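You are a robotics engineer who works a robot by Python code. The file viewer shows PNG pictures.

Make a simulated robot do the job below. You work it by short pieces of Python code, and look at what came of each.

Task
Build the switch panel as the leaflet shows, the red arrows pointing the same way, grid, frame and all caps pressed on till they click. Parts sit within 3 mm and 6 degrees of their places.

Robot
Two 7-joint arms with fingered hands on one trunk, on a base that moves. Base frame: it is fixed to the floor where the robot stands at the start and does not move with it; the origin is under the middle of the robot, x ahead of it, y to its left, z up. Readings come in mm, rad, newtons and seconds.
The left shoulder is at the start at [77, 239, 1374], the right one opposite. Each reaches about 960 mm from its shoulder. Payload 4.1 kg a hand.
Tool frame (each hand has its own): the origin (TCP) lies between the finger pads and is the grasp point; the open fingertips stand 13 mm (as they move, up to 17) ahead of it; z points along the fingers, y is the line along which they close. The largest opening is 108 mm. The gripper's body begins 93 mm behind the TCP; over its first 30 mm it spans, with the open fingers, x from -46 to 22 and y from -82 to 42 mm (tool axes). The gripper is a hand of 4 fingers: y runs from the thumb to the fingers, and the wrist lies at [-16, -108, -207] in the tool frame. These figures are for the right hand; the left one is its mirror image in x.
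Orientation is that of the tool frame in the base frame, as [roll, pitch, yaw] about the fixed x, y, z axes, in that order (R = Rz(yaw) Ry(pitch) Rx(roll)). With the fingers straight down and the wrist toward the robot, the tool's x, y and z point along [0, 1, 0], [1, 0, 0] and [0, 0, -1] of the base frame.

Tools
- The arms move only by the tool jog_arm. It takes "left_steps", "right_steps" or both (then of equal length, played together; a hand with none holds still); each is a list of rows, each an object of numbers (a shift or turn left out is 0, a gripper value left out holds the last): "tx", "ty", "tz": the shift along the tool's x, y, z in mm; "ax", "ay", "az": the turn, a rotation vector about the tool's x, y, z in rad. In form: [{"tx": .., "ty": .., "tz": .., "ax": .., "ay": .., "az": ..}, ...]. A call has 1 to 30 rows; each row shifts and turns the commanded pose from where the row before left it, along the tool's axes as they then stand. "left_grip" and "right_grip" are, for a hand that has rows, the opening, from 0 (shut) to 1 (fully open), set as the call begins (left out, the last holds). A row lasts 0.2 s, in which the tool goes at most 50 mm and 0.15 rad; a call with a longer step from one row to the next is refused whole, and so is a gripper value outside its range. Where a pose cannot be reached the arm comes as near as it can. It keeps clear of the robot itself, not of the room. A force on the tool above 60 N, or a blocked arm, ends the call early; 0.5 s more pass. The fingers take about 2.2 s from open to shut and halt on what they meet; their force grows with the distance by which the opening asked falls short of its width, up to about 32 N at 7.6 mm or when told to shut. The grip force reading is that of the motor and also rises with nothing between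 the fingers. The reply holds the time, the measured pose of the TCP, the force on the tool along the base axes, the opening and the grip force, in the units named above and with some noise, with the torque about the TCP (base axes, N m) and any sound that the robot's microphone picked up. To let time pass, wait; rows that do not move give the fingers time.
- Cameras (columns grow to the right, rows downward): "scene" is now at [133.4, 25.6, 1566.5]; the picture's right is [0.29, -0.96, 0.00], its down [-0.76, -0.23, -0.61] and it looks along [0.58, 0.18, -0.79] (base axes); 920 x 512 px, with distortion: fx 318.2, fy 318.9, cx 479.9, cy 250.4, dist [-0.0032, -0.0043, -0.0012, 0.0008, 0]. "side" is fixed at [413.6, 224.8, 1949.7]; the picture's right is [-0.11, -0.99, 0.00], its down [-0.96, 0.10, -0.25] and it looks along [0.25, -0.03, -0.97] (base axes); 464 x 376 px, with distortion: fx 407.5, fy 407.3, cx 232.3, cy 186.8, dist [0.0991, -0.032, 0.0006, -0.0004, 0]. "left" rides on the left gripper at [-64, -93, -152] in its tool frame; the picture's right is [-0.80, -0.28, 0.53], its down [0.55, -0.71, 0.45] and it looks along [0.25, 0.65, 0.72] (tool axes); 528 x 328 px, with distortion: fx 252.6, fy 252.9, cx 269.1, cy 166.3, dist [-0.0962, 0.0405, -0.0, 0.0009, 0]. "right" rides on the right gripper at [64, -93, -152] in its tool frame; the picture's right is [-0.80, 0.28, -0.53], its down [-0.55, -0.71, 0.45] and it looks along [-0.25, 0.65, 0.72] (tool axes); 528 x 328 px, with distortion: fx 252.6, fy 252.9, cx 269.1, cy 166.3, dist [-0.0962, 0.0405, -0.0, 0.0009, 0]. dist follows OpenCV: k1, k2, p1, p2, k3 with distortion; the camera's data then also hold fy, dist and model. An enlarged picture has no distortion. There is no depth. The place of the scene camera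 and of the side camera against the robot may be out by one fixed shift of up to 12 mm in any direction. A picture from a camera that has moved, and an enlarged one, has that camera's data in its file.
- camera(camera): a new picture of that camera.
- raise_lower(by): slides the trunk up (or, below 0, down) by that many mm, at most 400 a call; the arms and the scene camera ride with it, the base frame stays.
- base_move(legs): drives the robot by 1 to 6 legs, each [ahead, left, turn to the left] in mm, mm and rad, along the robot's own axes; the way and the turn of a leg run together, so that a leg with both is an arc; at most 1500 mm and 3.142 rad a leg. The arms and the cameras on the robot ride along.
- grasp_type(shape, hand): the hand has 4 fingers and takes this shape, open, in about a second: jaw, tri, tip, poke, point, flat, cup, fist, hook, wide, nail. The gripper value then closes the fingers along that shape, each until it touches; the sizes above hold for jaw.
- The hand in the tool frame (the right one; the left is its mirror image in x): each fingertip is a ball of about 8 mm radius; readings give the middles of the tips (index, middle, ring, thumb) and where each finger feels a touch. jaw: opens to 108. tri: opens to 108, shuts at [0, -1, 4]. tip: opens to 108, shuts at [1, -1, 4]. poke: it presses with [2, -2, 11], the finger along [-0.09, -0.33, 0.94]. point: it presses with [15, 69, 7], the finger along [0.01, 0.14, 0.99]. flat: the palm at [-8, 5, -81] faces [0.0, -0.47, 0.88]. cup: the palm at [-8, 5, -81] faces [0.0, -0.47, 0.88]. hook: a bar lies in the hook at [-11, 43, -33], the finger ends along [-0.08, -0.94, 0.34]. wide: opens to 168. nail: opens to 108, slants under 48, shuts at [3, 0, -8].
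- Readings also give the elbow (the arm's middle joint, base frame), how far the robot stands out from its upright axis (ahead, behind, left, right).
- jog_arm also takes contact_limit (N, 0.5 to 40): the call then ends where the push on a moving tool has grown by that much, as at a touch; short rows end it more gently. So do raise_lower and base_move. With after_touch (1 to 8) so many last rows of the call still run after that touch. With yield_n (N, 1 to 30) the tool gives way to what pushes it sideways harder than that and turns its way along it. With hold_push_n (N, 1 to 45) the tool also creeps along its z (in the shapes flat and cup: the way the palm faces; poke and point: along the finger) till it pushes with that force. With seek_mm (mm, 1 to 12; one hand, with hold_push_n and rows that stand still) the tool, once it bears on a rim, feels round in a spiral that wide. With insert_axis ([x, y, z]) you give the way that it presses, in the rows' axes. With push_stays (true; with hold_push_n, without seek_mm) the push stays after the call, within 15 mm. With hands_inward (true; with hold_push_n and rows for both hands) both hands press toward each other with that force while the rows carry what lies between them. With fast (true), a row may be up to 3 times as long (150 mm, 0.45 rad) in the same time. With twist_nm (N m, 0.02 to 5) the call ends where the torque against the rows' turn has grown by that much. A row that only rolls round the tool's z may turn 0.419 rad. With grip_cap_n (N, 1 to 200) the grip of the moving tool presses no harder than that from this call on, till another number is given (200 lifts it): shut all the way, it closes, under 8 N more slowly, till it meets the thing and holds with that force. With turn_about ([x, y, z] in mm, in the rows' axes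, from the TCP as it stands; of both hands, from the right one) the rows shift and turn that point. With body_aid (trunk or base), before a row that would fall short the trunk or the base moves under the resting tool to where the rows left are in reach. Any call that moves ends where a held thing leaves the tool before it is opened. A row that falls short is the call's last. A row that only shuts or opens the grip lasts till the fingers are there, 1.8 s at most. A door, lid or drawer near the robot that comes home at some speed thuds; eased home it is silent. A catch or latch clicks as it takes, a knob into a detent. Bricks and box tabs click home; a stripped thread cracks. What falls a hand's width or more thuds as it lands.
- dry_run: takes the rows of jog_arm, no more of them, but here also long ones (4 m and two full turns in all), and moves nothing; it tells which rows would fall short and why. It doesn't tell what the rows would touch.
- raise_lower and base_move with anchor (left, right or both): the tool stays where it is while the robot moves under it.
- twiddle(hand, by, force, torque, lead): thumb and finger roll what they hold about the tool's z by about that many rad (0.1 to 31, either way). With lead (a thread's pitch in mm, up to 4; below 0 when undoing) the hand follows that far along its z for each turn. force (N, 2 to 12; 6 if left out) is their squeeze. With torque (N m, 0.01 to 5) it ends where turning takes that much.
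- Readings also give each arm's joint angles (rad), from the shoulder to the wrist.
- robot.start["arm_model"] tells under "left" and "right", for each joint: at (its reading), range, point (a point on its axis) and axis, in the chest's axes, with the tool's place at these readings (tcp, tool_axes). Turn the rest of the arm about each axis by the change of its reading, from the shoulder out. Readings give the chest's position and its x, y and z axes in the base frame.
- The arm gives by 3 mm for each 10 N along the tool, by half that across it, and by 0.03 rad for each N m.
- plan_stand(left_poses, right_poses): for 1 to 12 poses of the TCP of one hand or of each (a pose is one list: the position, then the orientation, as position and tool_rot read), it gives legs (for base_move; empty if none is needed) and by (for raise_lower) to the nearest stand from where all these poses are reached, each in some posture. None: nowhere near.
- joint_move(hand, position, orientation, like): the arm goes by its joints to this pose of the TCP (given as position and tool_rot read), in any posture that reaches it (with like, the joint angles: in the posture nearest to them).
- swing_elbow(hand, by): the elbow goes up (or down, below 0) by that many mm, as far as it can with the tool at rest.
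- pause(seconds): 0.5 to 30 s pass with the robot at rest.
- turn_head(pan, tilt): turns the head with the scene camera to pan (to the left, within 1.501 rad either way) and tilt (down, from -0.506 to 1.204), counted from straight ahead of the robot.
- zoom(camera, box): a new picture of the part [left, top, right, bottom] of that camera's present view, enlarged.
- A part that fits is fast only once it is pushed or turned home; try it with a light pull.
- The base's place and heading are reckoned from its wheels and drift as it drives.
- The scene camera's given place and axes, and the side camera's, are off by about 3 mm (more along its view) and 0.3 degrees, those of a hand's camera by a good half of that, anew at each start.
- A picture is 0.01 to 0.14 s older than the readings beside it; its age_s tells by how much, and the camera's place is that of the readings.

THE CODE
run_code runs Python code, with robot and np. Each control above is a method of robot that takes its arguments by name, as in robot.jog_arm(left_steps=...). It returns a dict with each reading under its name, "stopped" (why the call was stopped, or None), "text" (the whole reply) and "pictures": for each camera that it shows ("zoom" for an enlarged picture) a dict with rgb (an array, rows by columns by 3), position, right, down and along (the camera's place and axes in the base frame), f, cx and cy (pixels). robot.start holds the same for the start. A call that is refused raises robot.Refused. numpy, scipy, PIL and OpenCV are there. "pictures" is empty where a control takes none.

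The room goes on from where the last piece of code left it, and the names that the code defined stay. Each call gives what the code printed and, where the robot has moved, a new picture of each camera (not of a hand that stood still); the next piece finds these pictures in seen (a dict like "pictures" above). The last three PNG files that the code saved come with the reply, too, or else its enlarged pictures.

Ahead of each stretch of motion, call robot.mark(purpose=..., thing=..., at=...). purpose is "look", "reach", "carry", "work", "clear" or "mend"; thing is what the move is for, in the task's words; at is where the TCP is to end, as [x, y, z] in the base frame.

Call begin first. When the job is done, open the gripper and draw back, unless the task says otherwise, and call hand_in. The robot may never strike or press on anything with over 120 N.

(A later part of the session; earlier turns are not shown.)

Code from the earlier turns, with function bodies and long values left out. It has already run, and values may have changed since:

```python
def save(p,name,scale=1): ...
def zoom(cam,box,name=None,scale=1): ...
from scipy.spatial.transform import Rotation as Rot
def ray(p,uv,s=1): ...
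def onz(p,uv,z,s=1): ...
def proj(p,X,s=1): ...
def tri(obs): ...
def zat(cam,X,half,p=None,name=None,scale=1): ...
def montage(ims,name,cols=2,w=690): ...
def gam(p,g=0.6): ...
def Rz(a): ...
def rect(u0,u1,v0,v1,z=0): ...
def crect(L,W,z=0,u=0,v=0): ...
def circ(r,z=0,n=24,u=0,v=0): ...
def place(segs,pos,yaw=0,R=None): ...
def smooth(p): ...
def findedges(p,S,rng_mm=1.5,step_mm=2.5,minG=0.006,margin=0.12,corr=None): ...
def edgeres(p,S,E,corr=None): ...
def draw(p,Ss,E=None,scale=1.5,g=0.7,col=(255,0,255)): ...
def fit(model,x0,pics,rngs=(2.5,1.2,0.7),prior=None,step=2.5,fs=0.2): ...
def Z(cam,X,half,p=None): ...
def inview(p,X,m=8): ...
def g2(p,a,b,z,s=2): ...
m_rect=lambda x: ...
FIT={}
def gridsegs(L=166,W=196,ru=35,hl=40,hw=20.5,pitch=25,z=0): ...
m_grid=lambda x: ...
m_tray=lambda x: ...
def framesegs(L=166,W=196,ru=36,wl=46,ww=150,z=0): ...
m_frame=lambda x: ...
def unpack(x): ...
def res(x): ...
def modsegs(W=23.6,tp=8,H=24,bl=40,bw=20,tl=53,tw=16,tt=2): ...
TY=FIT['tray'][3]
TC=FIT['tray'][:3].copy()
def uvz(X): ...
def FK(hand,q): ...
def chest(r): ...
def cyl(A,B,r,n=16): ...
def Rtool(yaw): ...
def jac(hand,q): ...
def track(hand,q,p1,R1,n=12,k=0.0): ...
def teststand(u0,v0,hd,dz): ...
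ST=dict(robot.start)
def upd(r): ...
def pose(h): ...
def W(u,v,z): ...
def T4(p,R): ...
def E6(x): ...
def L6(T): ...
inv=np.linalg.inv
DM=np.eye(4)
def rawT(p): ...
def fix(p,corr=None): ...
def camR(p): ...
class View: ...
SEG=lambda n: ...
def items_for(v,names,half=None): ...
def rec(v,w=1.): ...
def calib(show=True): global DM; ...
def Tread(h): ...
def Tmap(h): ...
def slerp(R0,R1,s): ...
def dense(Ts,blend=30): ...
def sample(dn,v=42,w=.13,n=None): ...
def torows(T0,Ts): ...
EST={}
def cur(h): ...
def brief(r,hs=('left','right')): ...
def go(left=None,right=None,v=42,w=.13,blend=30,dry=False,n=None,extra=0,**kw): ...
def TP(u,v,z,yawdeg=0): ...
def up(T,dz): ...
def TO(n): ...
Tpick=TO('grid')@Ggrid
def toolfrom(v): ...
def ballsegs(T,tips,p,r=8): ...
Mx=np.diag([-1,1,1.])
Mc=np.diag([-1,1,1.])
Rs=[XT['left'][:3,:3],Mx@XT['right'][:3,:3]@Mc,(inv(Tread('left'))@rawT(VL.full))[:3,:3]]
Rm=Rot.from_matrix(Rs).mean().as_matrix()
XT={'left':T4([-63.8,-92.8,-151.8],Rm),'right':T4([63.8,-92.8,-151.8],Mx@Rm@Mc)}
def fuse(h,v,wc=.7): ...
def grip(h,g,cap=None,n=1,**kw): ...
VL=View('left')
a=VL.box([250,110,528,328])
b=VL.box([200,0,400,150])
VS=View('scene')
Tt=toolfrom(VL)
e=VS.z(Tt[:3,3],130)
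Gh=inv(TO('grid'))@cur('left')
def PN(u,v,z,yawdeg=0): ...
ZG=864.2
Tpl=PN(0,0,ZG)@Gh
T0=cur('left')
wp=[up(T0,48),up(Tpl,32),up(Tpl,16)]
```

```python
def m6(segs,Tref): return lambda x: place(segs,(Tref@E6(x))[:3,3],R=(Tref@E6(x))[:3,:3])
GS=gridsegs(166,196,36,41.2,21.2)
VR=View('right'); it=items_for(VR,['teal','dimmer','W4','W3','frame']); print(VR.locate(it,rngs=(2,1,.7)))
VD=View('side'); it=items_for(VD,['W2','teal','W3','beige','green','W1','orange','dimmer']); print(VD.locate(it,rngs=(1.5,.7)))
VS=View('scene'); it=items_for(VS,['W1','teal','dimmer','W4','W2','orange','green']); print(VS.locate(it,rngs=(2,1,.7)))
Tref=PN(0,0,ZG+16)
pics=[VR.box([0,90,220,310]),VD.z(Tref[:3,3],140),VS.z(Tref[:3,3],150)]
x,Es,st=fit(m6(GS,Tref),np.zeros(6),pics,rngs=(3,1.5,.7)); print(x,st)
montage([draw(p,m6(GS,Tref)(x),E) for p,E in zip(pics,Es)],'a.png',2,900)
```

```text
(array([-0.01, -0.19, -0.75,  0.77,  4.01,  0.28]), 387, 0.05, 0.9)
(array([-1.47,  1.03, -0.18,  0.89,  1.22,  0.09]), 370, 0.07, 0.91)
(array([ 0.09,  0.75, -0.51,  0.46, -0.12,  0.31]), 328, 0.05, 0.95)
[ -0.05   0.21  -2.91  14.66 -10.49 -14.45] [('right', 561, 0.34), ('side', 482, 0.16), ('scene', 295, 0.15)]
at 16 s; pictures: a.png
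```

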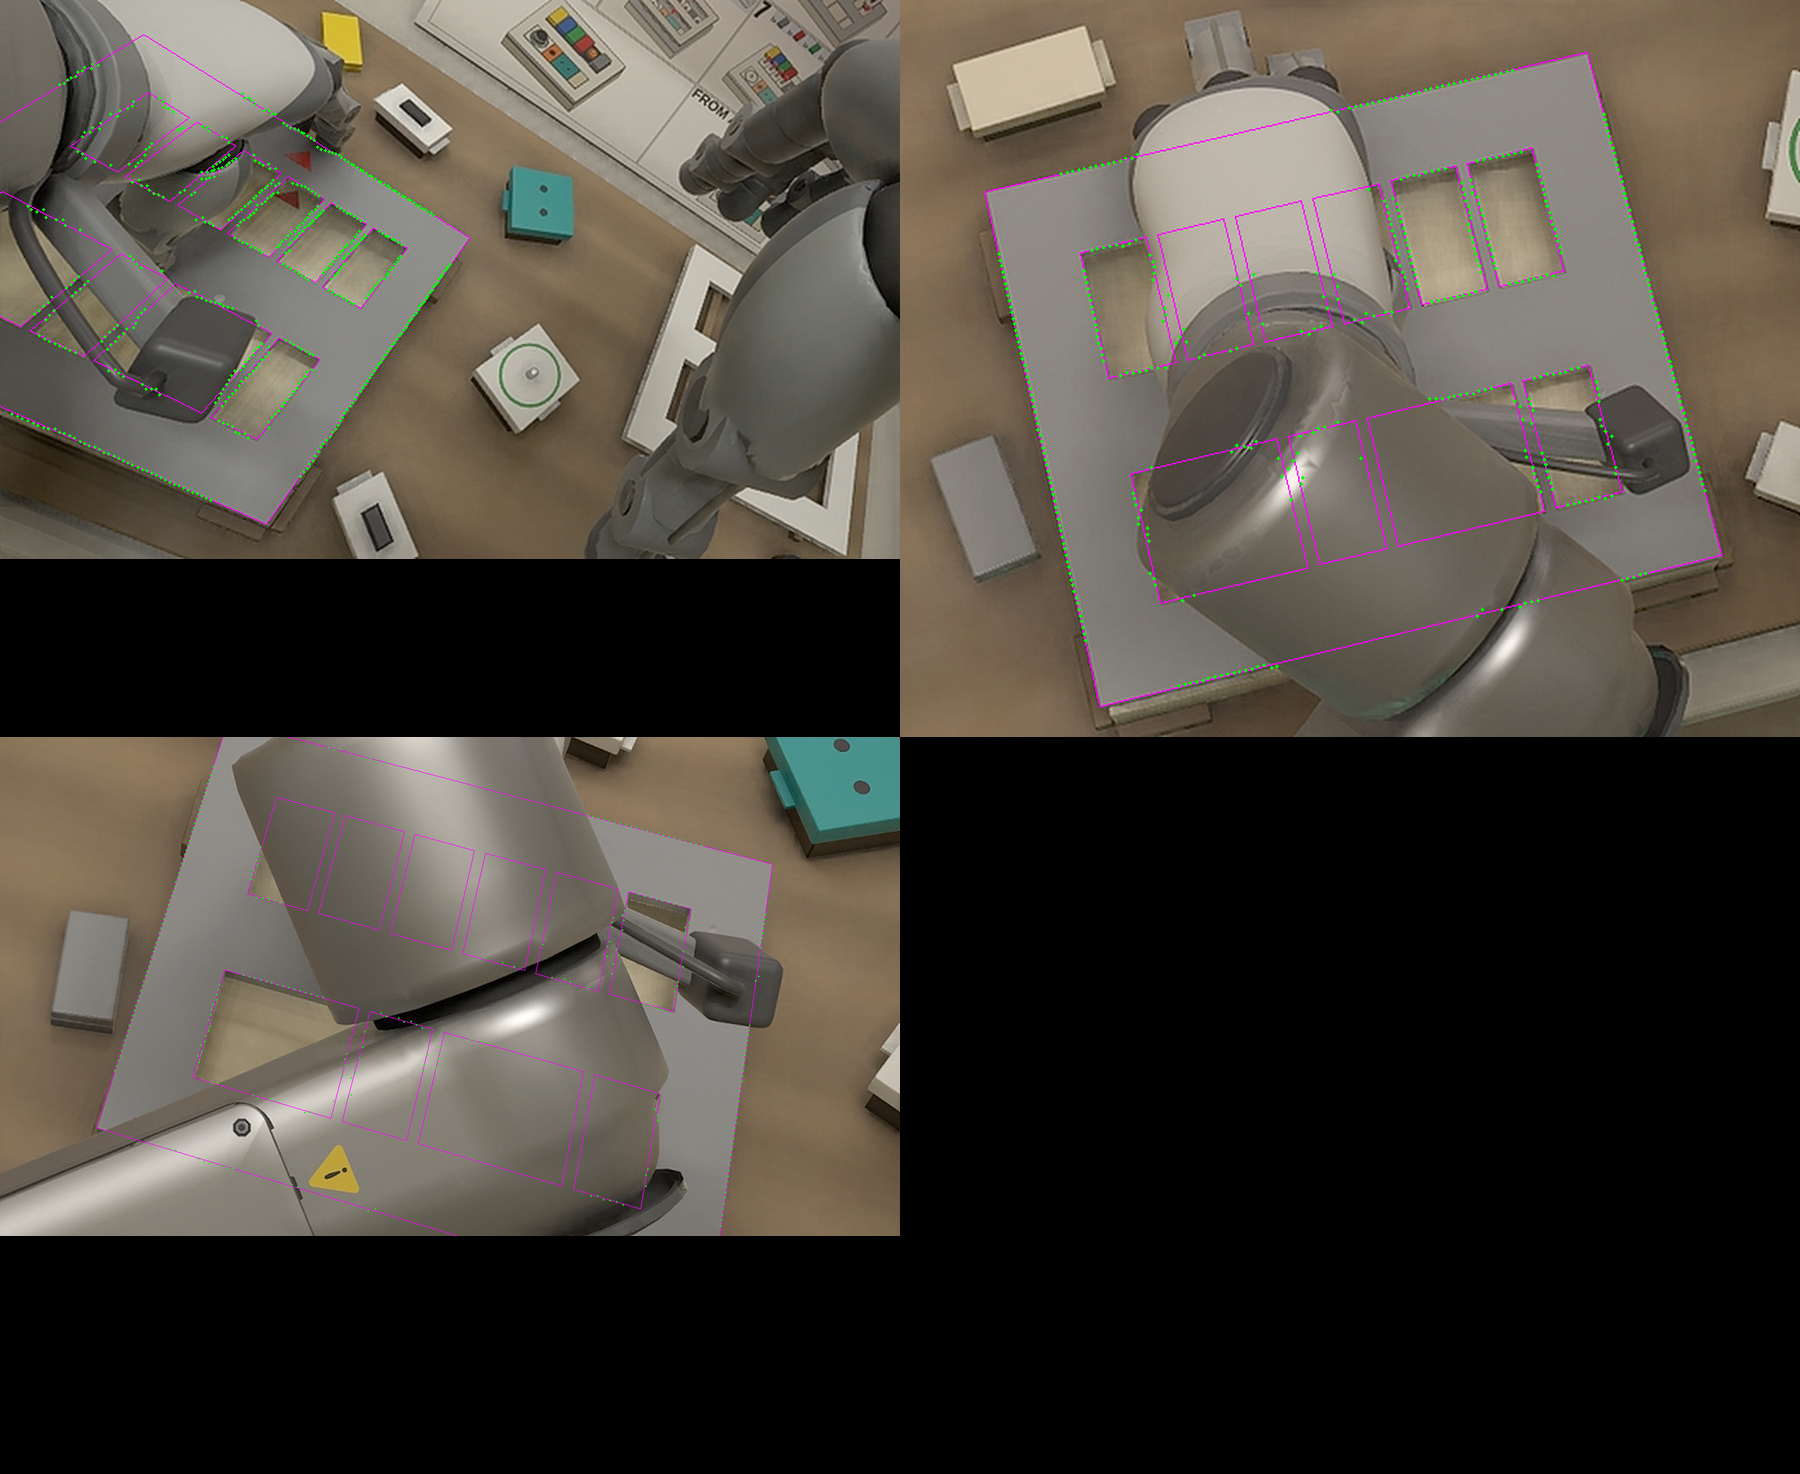

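```python
VL=View('left'); it=items_for(VL,['teal','dimmer','W3']); print(VL.locate(it,rngs=(2,1,.7)))
a=VL.box([250,100,528,328])
x2,Es,st=fit(m6(GS,Tref),x,[a],rngs=(2,1.2,.7)); print(x2,st)
x3,Es3,st=fit(m6(GS,Tref),x,pics[1:],rngs=(1.5,.7)); print(x3,st)
x4,Es4,st=fit(m6(GS,Tref),x2,pics+[a],rngs=(1.5,.7)); print(x4,st)
print(uvz(toolfrom(VL)[:3,3]),L6(inv(Tmap('left'))@toolfrom(VL)))
montage([draw(a,m6(GS,Tref)(x2),Es[0]),draw(pics[0],m6(GS,Tref)(x4),scale=2),gam(VR.box([20,220,140,310])),gam(VS.z(W(-83,-80,865),50))],'a.png',2,900)
```

```text
(array([-0.16,  0.55,  0.37,  0.64,  0.05, -0.01]), 141, 0.06, 1.0)
[ -0.13   0.08  -2.74  18.67 -17.94 -13.23] [('left', 492, 0.14)]
[  0.01   0.11  -3.18  17.72 -13.69 -14.57] [('side', 479, 0.16), ('scene', 297, 0.1)]
[ -0.14   0.15  -2.73  18.07 -13.66 -13.75] [('right', 556, 0.41), ('side', 480, 0.16), ('scene', 297, 0.17), ('left', 494, 0.14)]
[ 33.45   6.24 880.14] [ 0.17  0.51 -0.54 -0.51 -2.96  0.09]
at 16 s; pictures: a.png
```

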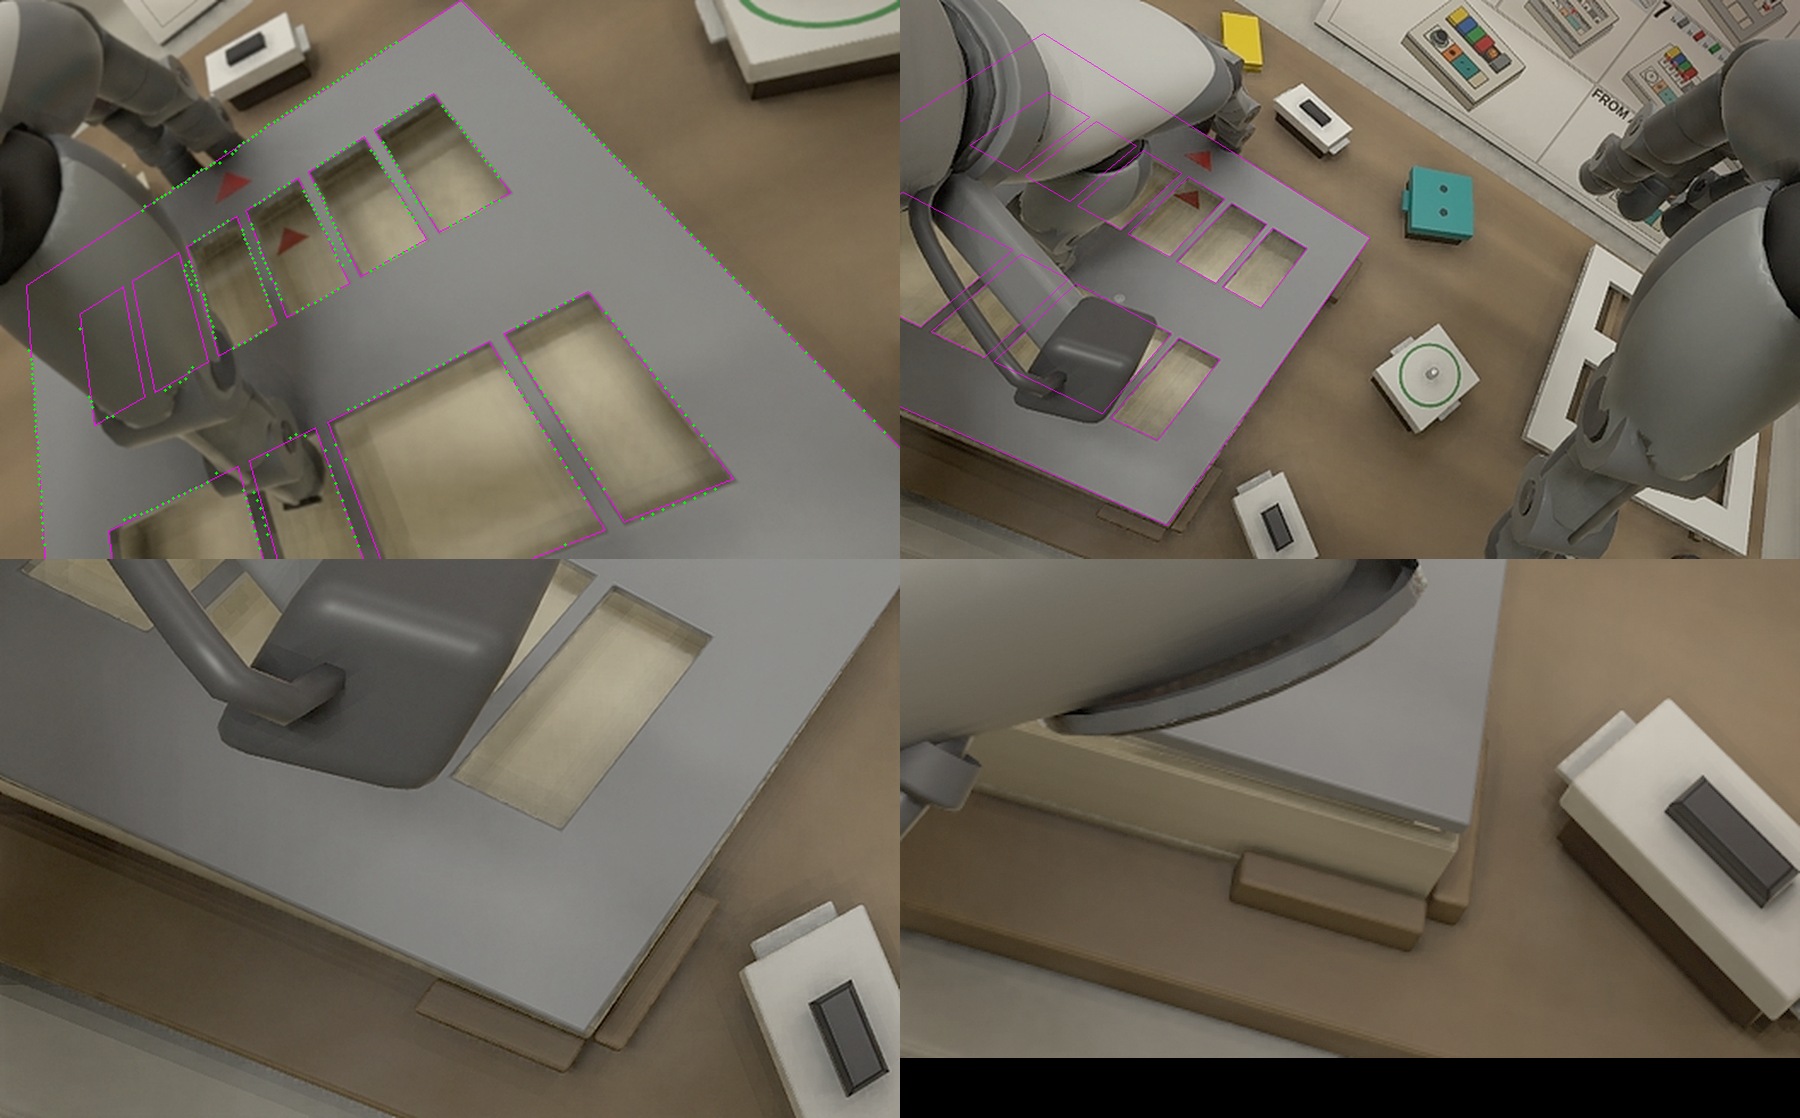

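```python
rec(VL,.7);rec(VR);rec(VS)
Gh=inv(Tref@E6(x4))@cur('left')
Tpl=PN(0,0,ZG)@Gh
r=go(left=[up(Tpl,12),up(Tpl,-0.5)],v=3,w=.015,blend=1,contact_limit=5); print(uvz(Tpl[:3,3]))
```

```text
left uvz [ 32.7   7.1 869.6] yaw 0.7 tilt [-0.   -0.02] F [ 1.9 -0.4  0.3] Tq [0.0, -0.17, 0.02] w 95.9 gf 16.5 elbow [-289.  285. 1022.] 
   tips [[-10.4, 54.2, 4.9], [9.1, 54.1, 4.3], [27.6, -3.8, -71.3], [7.6, -56.0, 3.7]] q [0.36, 0.22, -0.958, 1.719, -0.147, -1.4, 1.115]
t 18.5 stopped stopped in row 8 (left hand): the force on the tool changed by as much as was asked; the commanded pose now lies on the row's line, as far along as the tool got ['left_touch: [[-9.4, 50.9, 3.8], [8.6, 48.8, 3.9], -, [5.7, -50.7, 1.3]]', "left joints allow a turn about the tool's z of: [4.014, -0.873]", "stopped in row 8 (left hand): the force on the tool changed by as much as was asked; the commanded pose now lies on the row's line, as far along as the tool got"] chest z 1372.7
[ 33.9    6.28 867.15]
at 18 s; pictures: scene, left, side
```

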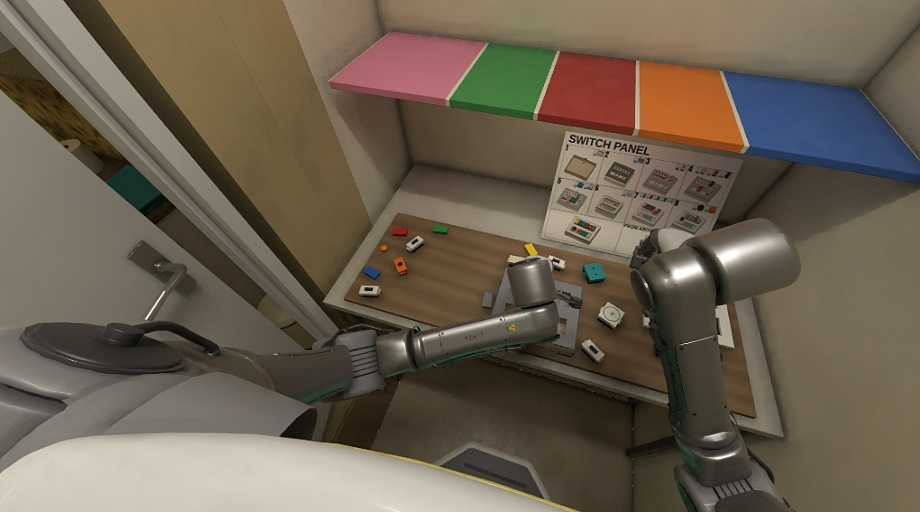

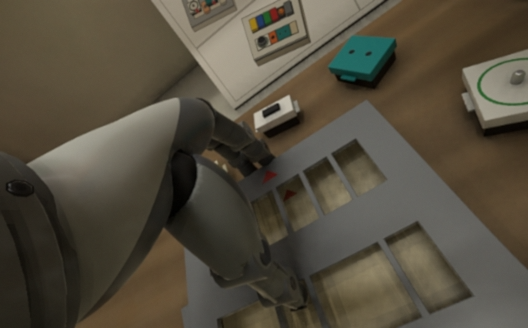

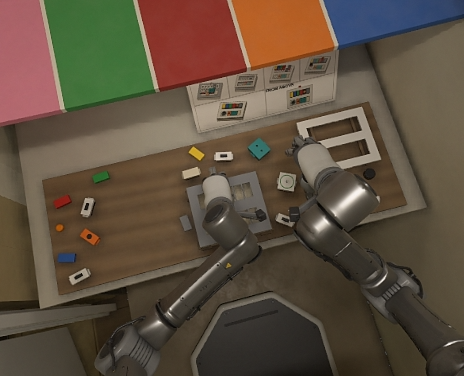

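```python
def fixedviews(sc=('W1','teal','dimmer','W4','W2','orange','green'),sd=('W2','teal','W3','beige','green','W1','orange','dimmer')):
    VD=View('side'); print('side',VD.locate(items_for(VD,sd),rngs=(1.5,.7))[1:])
    VS=View('scene'); print('scene',VS.locate(items_for(VS,sc),rngs=(2,1,.7))[1:]); return VS,VD
VS,VD=fixedviews()
VL=View('left'); it=items_for(VL,['teal','dimmer','W3']); print(VL.locate(it,rngs=(2,1,.7)))
Tref=PN(0,0,ZG)
pics=[VL.box([250,100,528,328]),VD.z(Tref[:3,3],140),VS.z(Tref[:3,3],150)]
x,Es,st=fit(m6(GS,Tref),[0,0,2.4,0,0,0],pics,rngs=(2,1.2,.7)); print(x,st)
montage([draw(p,m6(GS,Tref)(x)) for p in pics]+[gam(VS.z(W(-83,-80,865),50))],'a.png',2,800)
```

```text
side (370, 0.07, 0.92)
scene (328, 0.05, 0.94)
(array([-0.36,  1.32, -0.19,  2.06,  0.5 ,  0.59]), 140, 0.07, 1.0)
[-0.29  0.24  3.24 18.01  2.07 -0.88] [('left', 499, 0.14), ('side', 479, 0.17), ('scene', 311, 0.14)]
at 18 s; pictures: a.png
```

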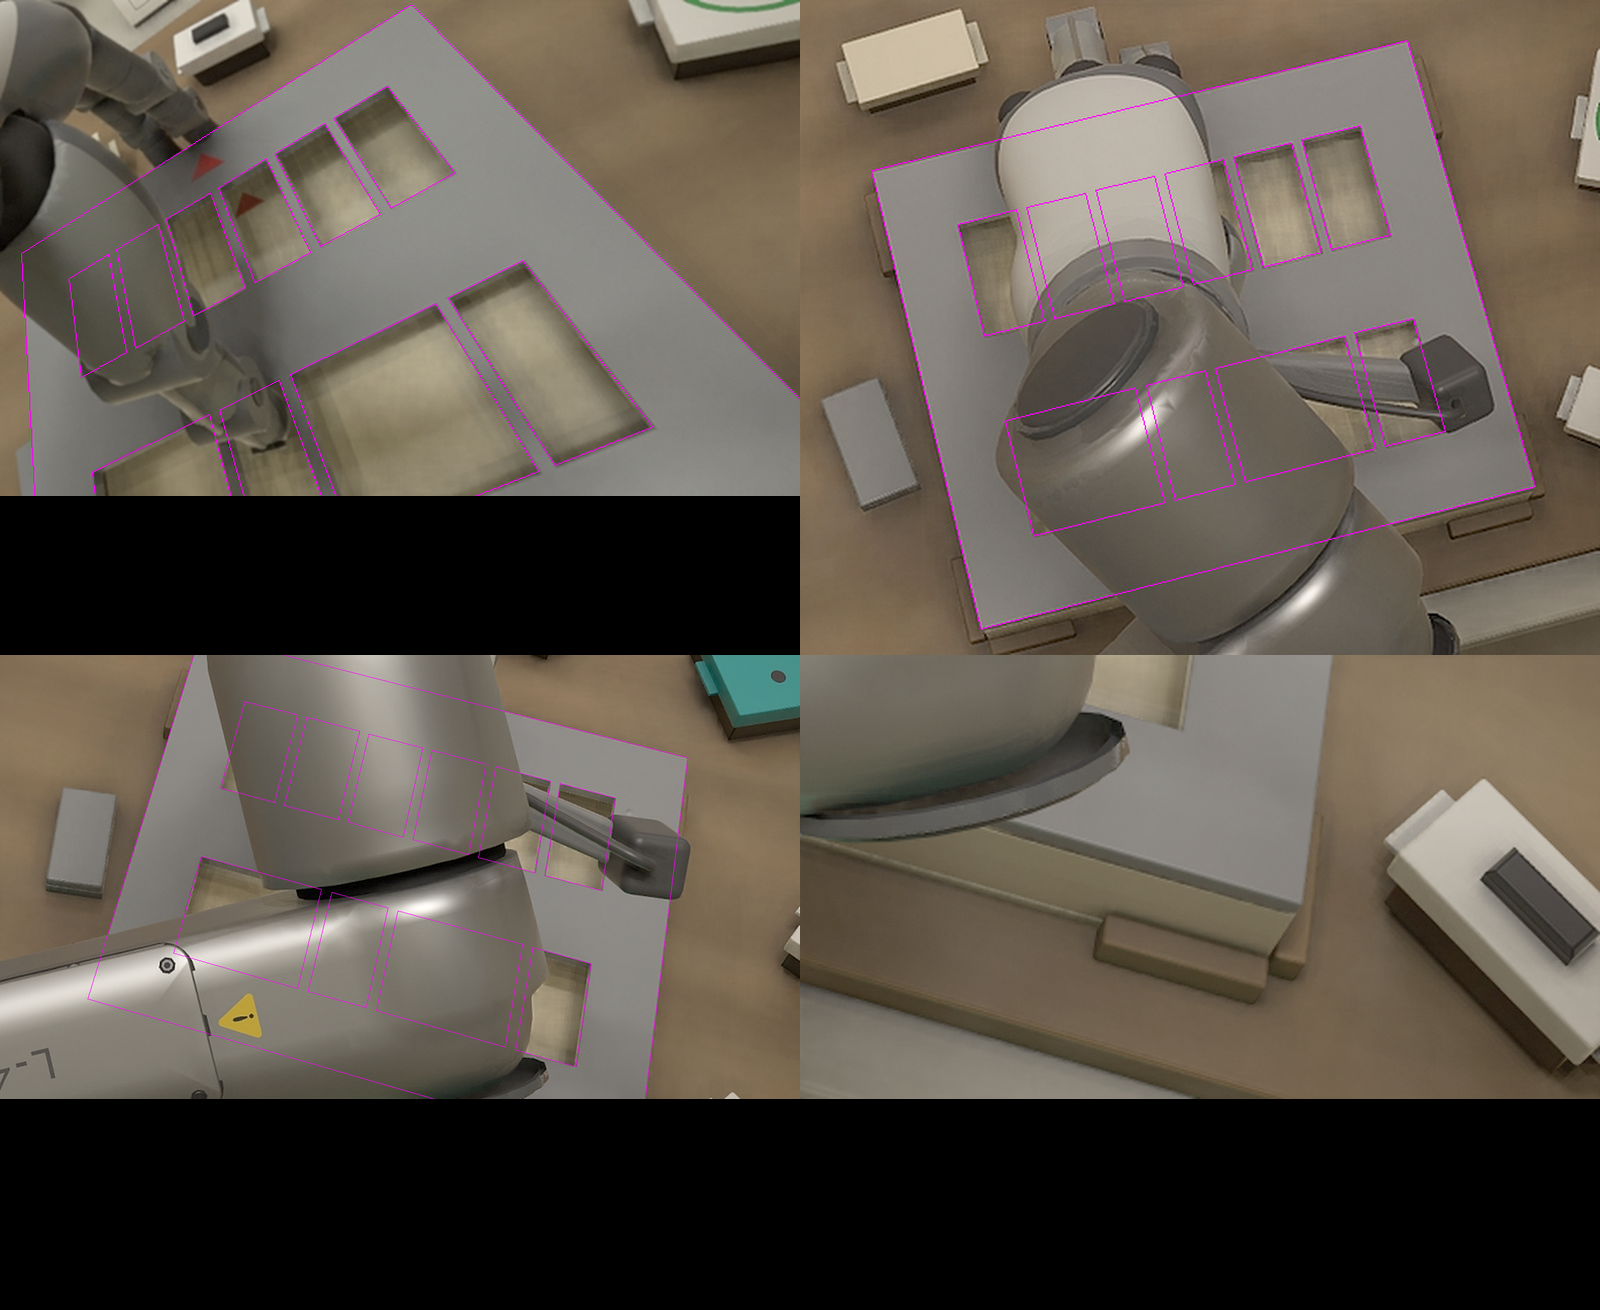

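```python
robot.mark(purpose='work',thing='grid',at=W(0,0,876).round().tolist())
r=grip('left',1,200)
T0=cur('left')
r=go(left=[up(T0,17),TP(18,3,892)],v=14,blend=6)
r=go(left=[TP(0,0,886)],left_grip=0.0,n=9,grip_cap_n=15)
```

```text
left uvz [ 32.5   7.1 869.3] yaw 0.5 tilt [-0.01 -0.02] F [0.8 0.4 0.1] Tq [0.01, -0.02, -0.05] w 105.1 gf 0.0 elbow [-290.  284. 1024.] 
   tips [[-8.6, 61.7, 3.8], [8.6, 62.0, 3.7], [27.2, -7.2, -60.2], [7.0, -61.4, 1.9]] q [0.36, 0.218, -0.956, 1.717, -0.14, -1.403, 1.114]
t 20.1 stopped None ['left_mean force: [0.54, -0.26, 0.41]', 'right_mean force: [0.15, 0.07, 0.1]', "left joints allow a turn about the tool's z of: [4.014, -0.873]"] chest z 1372.7
left reading - plan (tool axes) [-1.5  1.3 -0.1  4.7  0.8 -0.7]
left uvz [ 19.3   1.5 892.1] yaw 0.0 tilt [-0.01  0.  ] F [-0.1 -0.4 -1. ] Tq [0.01, -0.02, -0.05] w 104.2 gf 0.0 elbow [-290.  280. 1022.] 
   tips [[-9.2, 60.9, 4.9], [8.6, 62.0, 3.7], [27.2, -7.2, -60.2], [7.0, -61.4, 1.9]] q [0.358, 0.208, -0.969, 1.789, -0.161, -1.492, 1.091]
t 21.6 stopped None ["left joints allow a turn about the tool's z of: [3.84, -0.698]"] chest z 1372.7
left reading - plan (tool axes) [ 0.5  3.2  0.3 -3.5  2.8 -0.7]
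left uvz [  3.2   0.5 885.7] yaw 0.0 tilt [0. 0.] F [ 0.2 -0.2 -0.7] Tq [0.03, 0.01, 0.0] w 0.0 gf 15.9 elbow [-304.  282. 1019.] 
   tips [[-8.5, 4.2, 4.3], [9.1, 0.8, 1.8], [27.3, -4.8, -71.3], [-1.8, -4.6, 2.2]] q [0.323, 0.206, -0.991, 1.808, -0.202, -1.494, 1.103]
t 27.7 stopped None ["left joints allow a turn about the tool's z of: [3.84, -0.698]"] chest z 1372.7
at 28 s; pictures: scene, left, side
```

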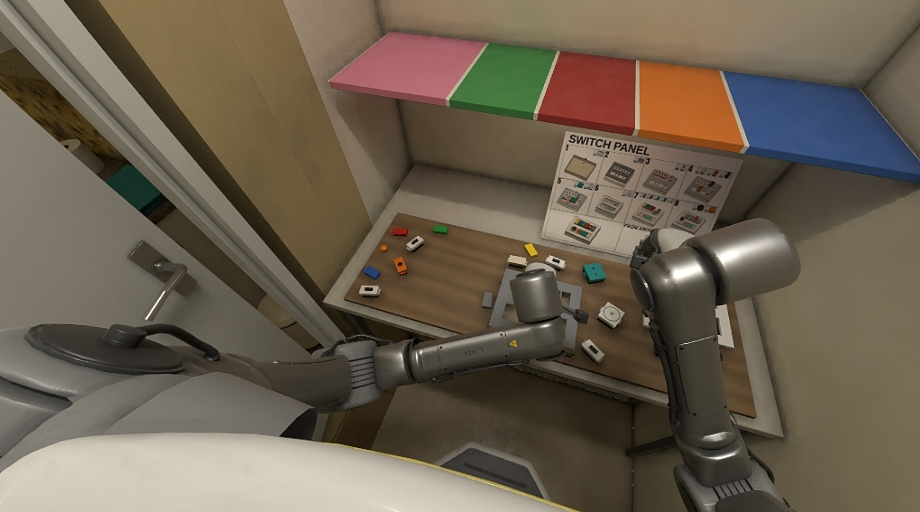

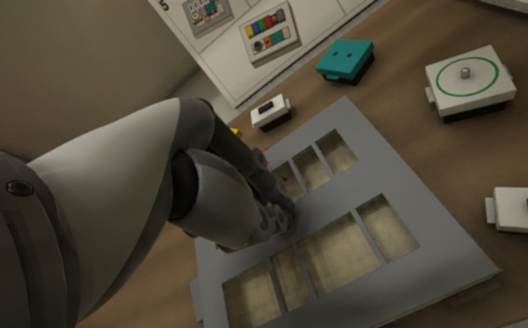

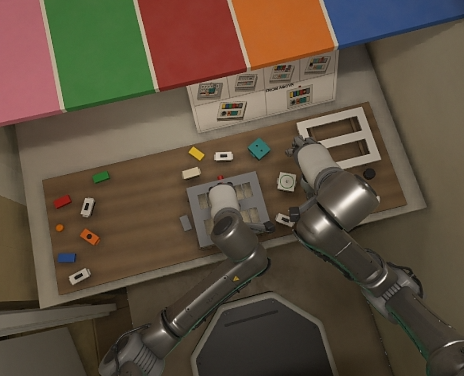

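```python
r=upd(robot.jog_arm(left_steps=[{'tz':4,'ty':-2},{'tz':3,'ty':-1}]+[{'tz':2}]*9,contact_limit=28)); EST.pop('left',None); brief(r,['left'])
```

```text
left uvz [  1.7  -0.3 879.9] yaw 0.1 tilt [ 0.02 -0.01] F [0.2 0.6 2.8] Tq [0.0, 0.01, -0.01] w 0.0 gf 14.9 elbow [-309.  287. 1016.] 
   tips [[-8.5, 4.2, 4.3], [9.1, 0.8, 1.8], [27.3, -4.8, -71.3], [-1.8, -4.6, 2.2]] q [0.314, 0.215, -1.004, 1.798, -0.222, -1.463, 1.124]
t 30.0 stopped stopped in row 9 (left hand): the force on the tool changed by as much as was asked; the commanded pose now lies on the row's line, as far along as the tool got ["left joints allow a turn about the tool's z of: [4.189, -0.698]", 'heard: snap', "stopped in row 9 (left hand): the force on the tool changed by as much as was asked; the commanded pose now lies on the row's line, as far along as the tool got"] chest z 1372.8
at 30 s; pictures: scene, left, side
```

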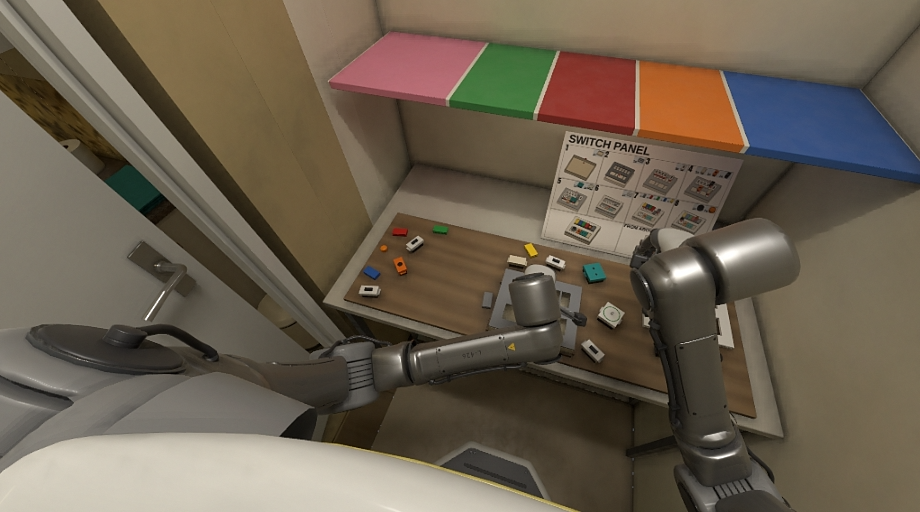

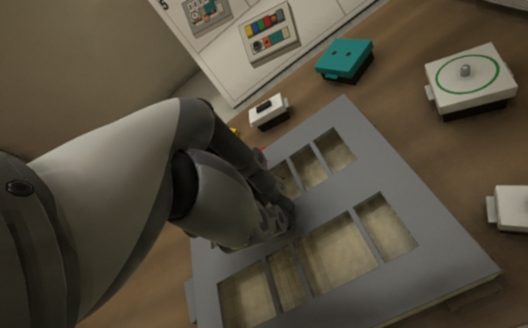

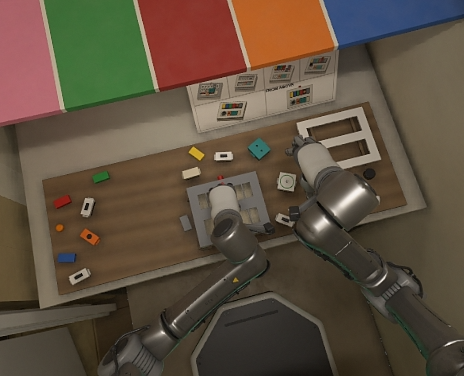

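```python
VS,VD=fixedviews()
VL=View('left'); it=items_for(VL,['teal','dimmer','W3','W4']); print(VL.locate(it,rngs=(2,1,.7)))
pics=[VL.box([180,85,528,328]),VD.z(Tref[:3,3],140),VS.z(Tref[:3,3],150)]
x,Es,st=fit(m6(GS,Tref),[0,0,1,0,0,0],pics,rngs=(2,1.2,.7)); print(x,st)
print(uvz(toolfrom(VL)[:3,3]),L6(inv(Tmap('left'))@toolfrom(VL)))
montage([draw(p,m6(GS,Tref)(x)) for p in pics[:1]]+[gam(VL.box([400,230,528,328])),gam(VS.z(W(-83,-80,865),50)),gam(VS.z(W(-83,80,865),50))],'a.png',2,800)
```

```text
side (370, 0.06, 0.92)
scene (328, 0.05, 0.95)
(array([-0.35,  0.88, -0.09,  0.88,  2.01, -0.55]), 162, 0.07, 1.0)
[-0.04  0.11  1.19  1.92  1.12 -1.02] [('left', 568, 0.18), ('side', 560, 0.16), ('scene', 353, 0.23)]
[  2.97  -0.59 879.55] [-0.29  1.26  0.38  0.02 -0.9  -0.13]
at 30 s; pictures: a.png
```

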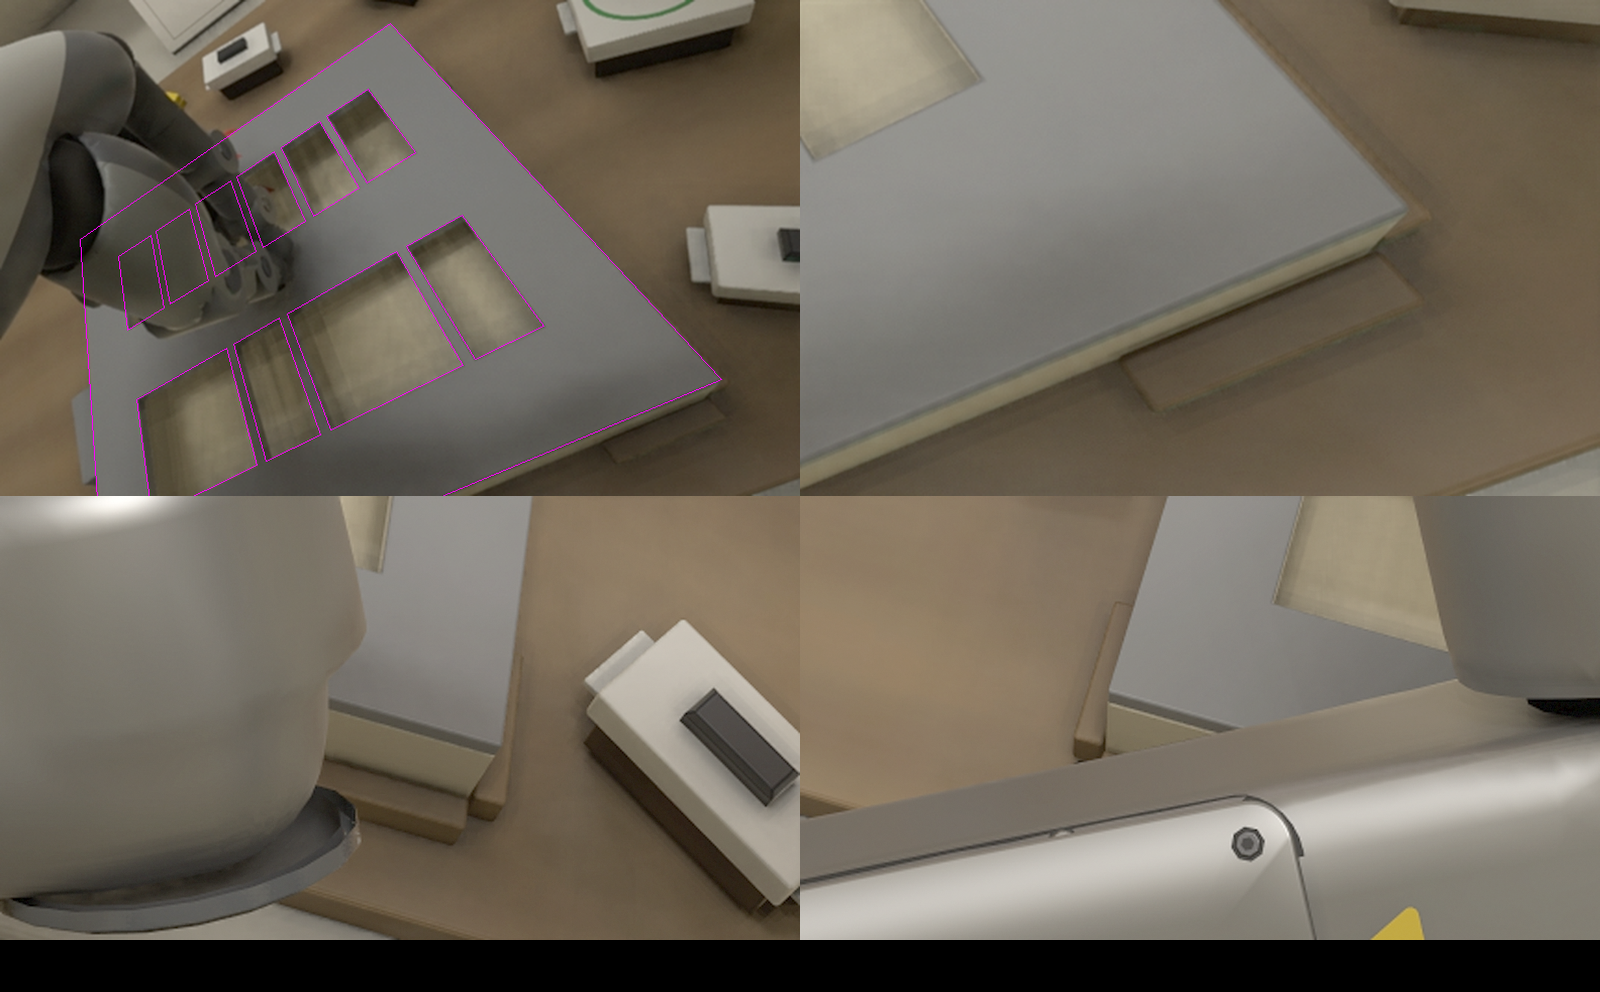

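```python
ZG=865.3
FIT['grid']=np.array([*TC[:2],ZG,TY,166,196,36,41.2,21.2]); FIT['grid'][:2]=W(-0.04,0.11,0)[:2]
rec(VL,.7);rec(VS);calib()
robot.mark(purpose='clear',thing='grid',at=W(2,10,905).round().tolist())
r=go(left=[TP(3,3,907)],v=20,grip_cap_n=200)
r=upd(robot.grasp_type(shape='tip',hand='left')); brief(r,['left'])
# how well does my IK foretell the elbow?
def simq(h,q,Ts,k=0.0):
    cp,cR=chest(ST); out=[]
    for T in Ts:
        T=DM@T; q,e,pts,axs=track(h,q,cR.T@(T[:3,3]-cp),cR.T@T[:3,:3],k=k); out.append((q,e,uvz(cR@pts[3]+cp),uvz(cR@pts[5]+cp)))
    return out
q0=[0.347, 0.435, 0.014, 2.185, 0.386, -1.836, 0.321]
for k in (0,.02,.1):
    for o in simq('left',q0,[up(Tpick,32),up(Tpl,16)],k): print(k,o[0],o[2])
```

```text
D [-1.67  0.58 -0.11 -0.89 -0.03 -1.9 ] {'scene': array([-6.  ,  6.65, 11.48, -2.23,  0.97,  2.72]), 'left': array([ 0.18,  1.71, -0.58,  0.08,  0.36, -2.42]), 'right': array([ 0.45, -0.93,  0.09,  0.84,  3.42,  0.28])} rms 0.62
left reading - plan (tool axes) [-0.2 -0.2  0.8  3.5 -0.1 -2.4]
left uvz [  2.8   2.8 906.2] yaw 0.1 tilt [-0. -0.] F [-1.   0.1  0.1] Tq [0.0, 0.0, -0.04] w 0.0 gf 32.1 elbow [-298.  281. 1020.] 
   tips [[-10.6, 6.4, 5.4], [11.2, -12.5, -4.6], [27.3, -4.8, -71.3], [-2.8, 1.3, 0.6]] q [0.337, 0.208, -0.97, 1.859, -0.176, -1.548, 1.08]
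t 30.9 stopped None ["left joints allow a turn about the tool's z of: [4.014, -0.698]"] chest z 1373.1
left uvz [  2.9   2.8 906.2] yaw 0.1 tilt [-0. -0.] F [ 0.3  0.3 -0.5] Tq [0.0, 0.02, 0.04] w 100.9 gf 0.1 elbow [-298.  281. 1020.] 
   tips [[-2.1, 57.7, 3.8], [8.8, -5.7, -50.0], [27.3, -8.2, -61.3], [6.0, -52.2, 5.2]] q [0.337, 0.208, -0.972, 1.859, -0.178, -1.548, 1.08]
t 32.1 stopped None [] chest z 1373.2
0 [ 0.38  0.48 -0.33  1.62  1.16 -1.49 -1.06] [-269.53  391.05 1068.24]
0 [ 0.1  -0.27 -0.45  1.65 -0.47 -1.28  0.48] [-385.5   119.09 1012.69]
0.02 [ 0.4   0.53 -0.4   1.62  1.21 -1.43 -1.03] [-265.85  406.84 1078.89]
0.02 [ 0.14 -0.16 -0.56  1.67 -0.4  -1.33  0.61] [-369.88  157.27 1005.34]
0.1 [ 0.46  0.67 -0.59  1.64  1.34 -1.26 -0.98] [-251.36  444.87 1114.12]
0.1 [ 0.26  0.06 -0.76  1.7  -0.25 -1.41  0.88] [-326.78  230.92 1008.06]
at 32 s; pictures: scene, left, side
```

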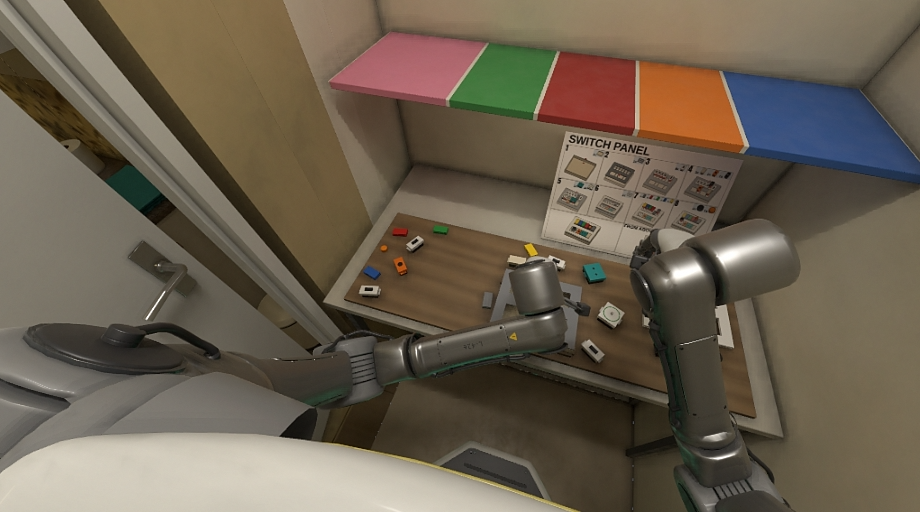

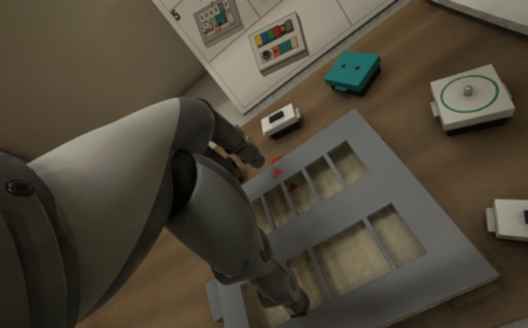

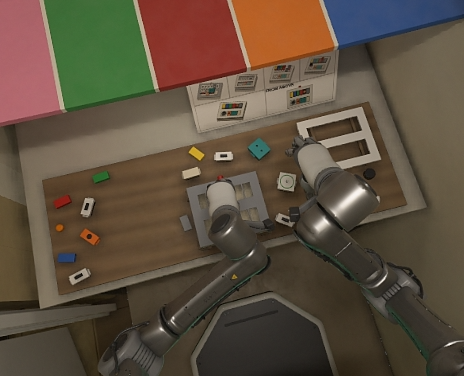

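```python
def objyaw(n,near):   # heading of the part's long axis in the tray frame, the one of two nearest to `near`
    a=np.degrees(FIT[n][3]-TY); return near+((a-near+90)%180-90)
def over(n,z,near,dyaw=0): u,v,_=uvz(FIT[n][:3]); return TP(u,v,z,objyaw(n,near)+dyaw)
Th=over('W2',886,-25)
for k in (0,.03,.1): print(simq('left',ST['left_joint angles'],[Th],k)[0])
robot.mark(purpose='reach',thing='white switch module',at=up(Th,-32)[:3,3].round().tolist())
wp=[up(Th,22),Th]
go(left=wp,dry=True)
r=go(left=wp,left_grip=0.60)
```

```text
(array([ 0.38,  1.  , -0.77,  1.68,  0.86, -0.69,  0.25]), np.float64(1.354776381457184e-13), array([-302.86,  536.25, 1180.26]), array([  10.15,  428.52, 1092.39]))
(array([ 0.39,  1.01, -0.78,  1.68,  0.86, -0.68,  0.26]), np.float64(0.0002516368084520317), array([-302.12,  537.  , 1181.94]), array([  10.15,  428.52, 1092.39]))
(array([ 0.4 ,  1.02, -0.8 ,  1.68,  0.85, -0.67,  0.27]), np.float64(0.0008464691277013294), array([-300.6 ,  538.48, 1185.35]), array([  10.15,  428.52, 1092.39]))
12 rows: ['every row is in reach']
left reading - plan (tool axes) [-1.2 -1.9  2.   7.9 -1.2  2.1]
left uvz [ 99.5 366.1 884. ] yaw -25.6 tilt [-0.01  0.  ] F [-0.2  0.2  1. ] Tq [-0.01, 0.0, -0.03] w 64.3 gf 0.1 elbow [-306.  533. 1171.] 
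   tips [[-0.4, 39.2, 4.2], [9.5, -4.0, -50.6], [27.4, -8.4, -58.9], [3.5, -40.3, 2.8]] q [0.361, 0.986, -0.744, 1.698, 0.836, -0.717, 0.246]
t 37.4 stopped None ["left joints allow a turn about the tool's z of: [3.142, -3.491]"] chest z 1373.5
at 37 s; pictures: scene, left, side
```

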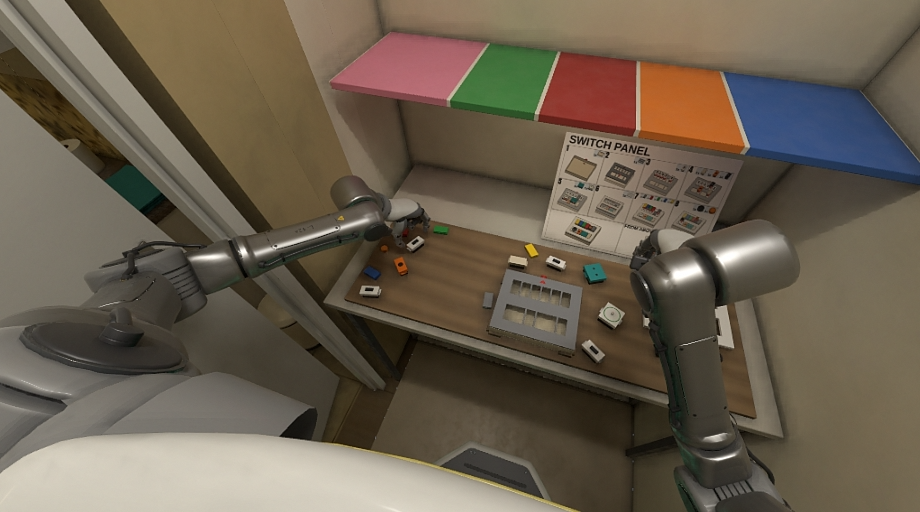

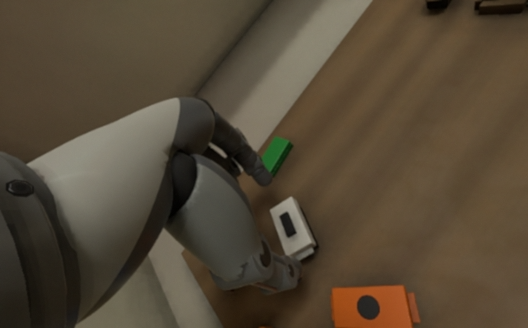

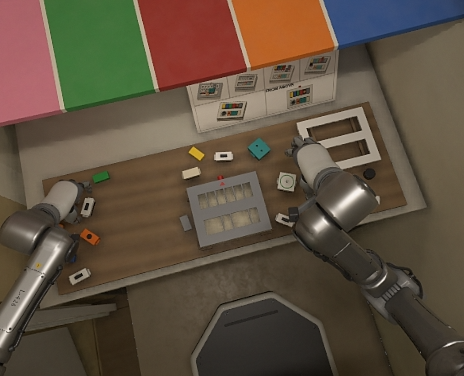

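```python
VS=View('scene'); VD=View('side')
a=VS.box([0,80,420,400]); b=VD.box([0,190,150,376])
def armsegs(h,q=None):
    cp,cR=chest(ST); sg=1 if h=='left' else -1
    _,_,pts,axs=FK(h,q if q is not None else ST[h+'_joint angles']); Di=inv(DM); pts=(pts@cR.T+cp)@Di[:3,:3].T+Di[:3,3]; axs=axs@cR.T
    return [cyl(pts[5]-sg*axs[5]*35,pts[5]+sg*axs[5]*100,40),cyl(pts[3]-axs[3]*55,pts[3]+axs[3]*55,50),cyl(pts[4],pts[5]+sg*axs[5]*66,35)]
lines=[np.array([(W(u,v,0),W(u,v,1500))]) for u,v in ((-220,535),(-130,535))]
save(draw(a,armsegs('left')+lines,scale=1.5),'a.png'); save(draw(b,armsegs('left')+lines,scale=2.2),'b.png')
fs=fix(VS.full)
for uv in [(385,389),(374,389),(345,385),(330,392)]: print(uv,uvz(onz(fs,uv,0)))
print(ST['stands out'])
```

```text
(385, 389) [-144.47  561.76    0.  ]
(374, 389) [-159.34  610.53    0.  ]
(345, 385) [-183.09  748.63   -0.  ]
(330, 392) [-230.54  798.54    0.  ]
[672.0, 289.0, 622.0, 364.0]
at 37 s; pictures: a.png, b.png
```

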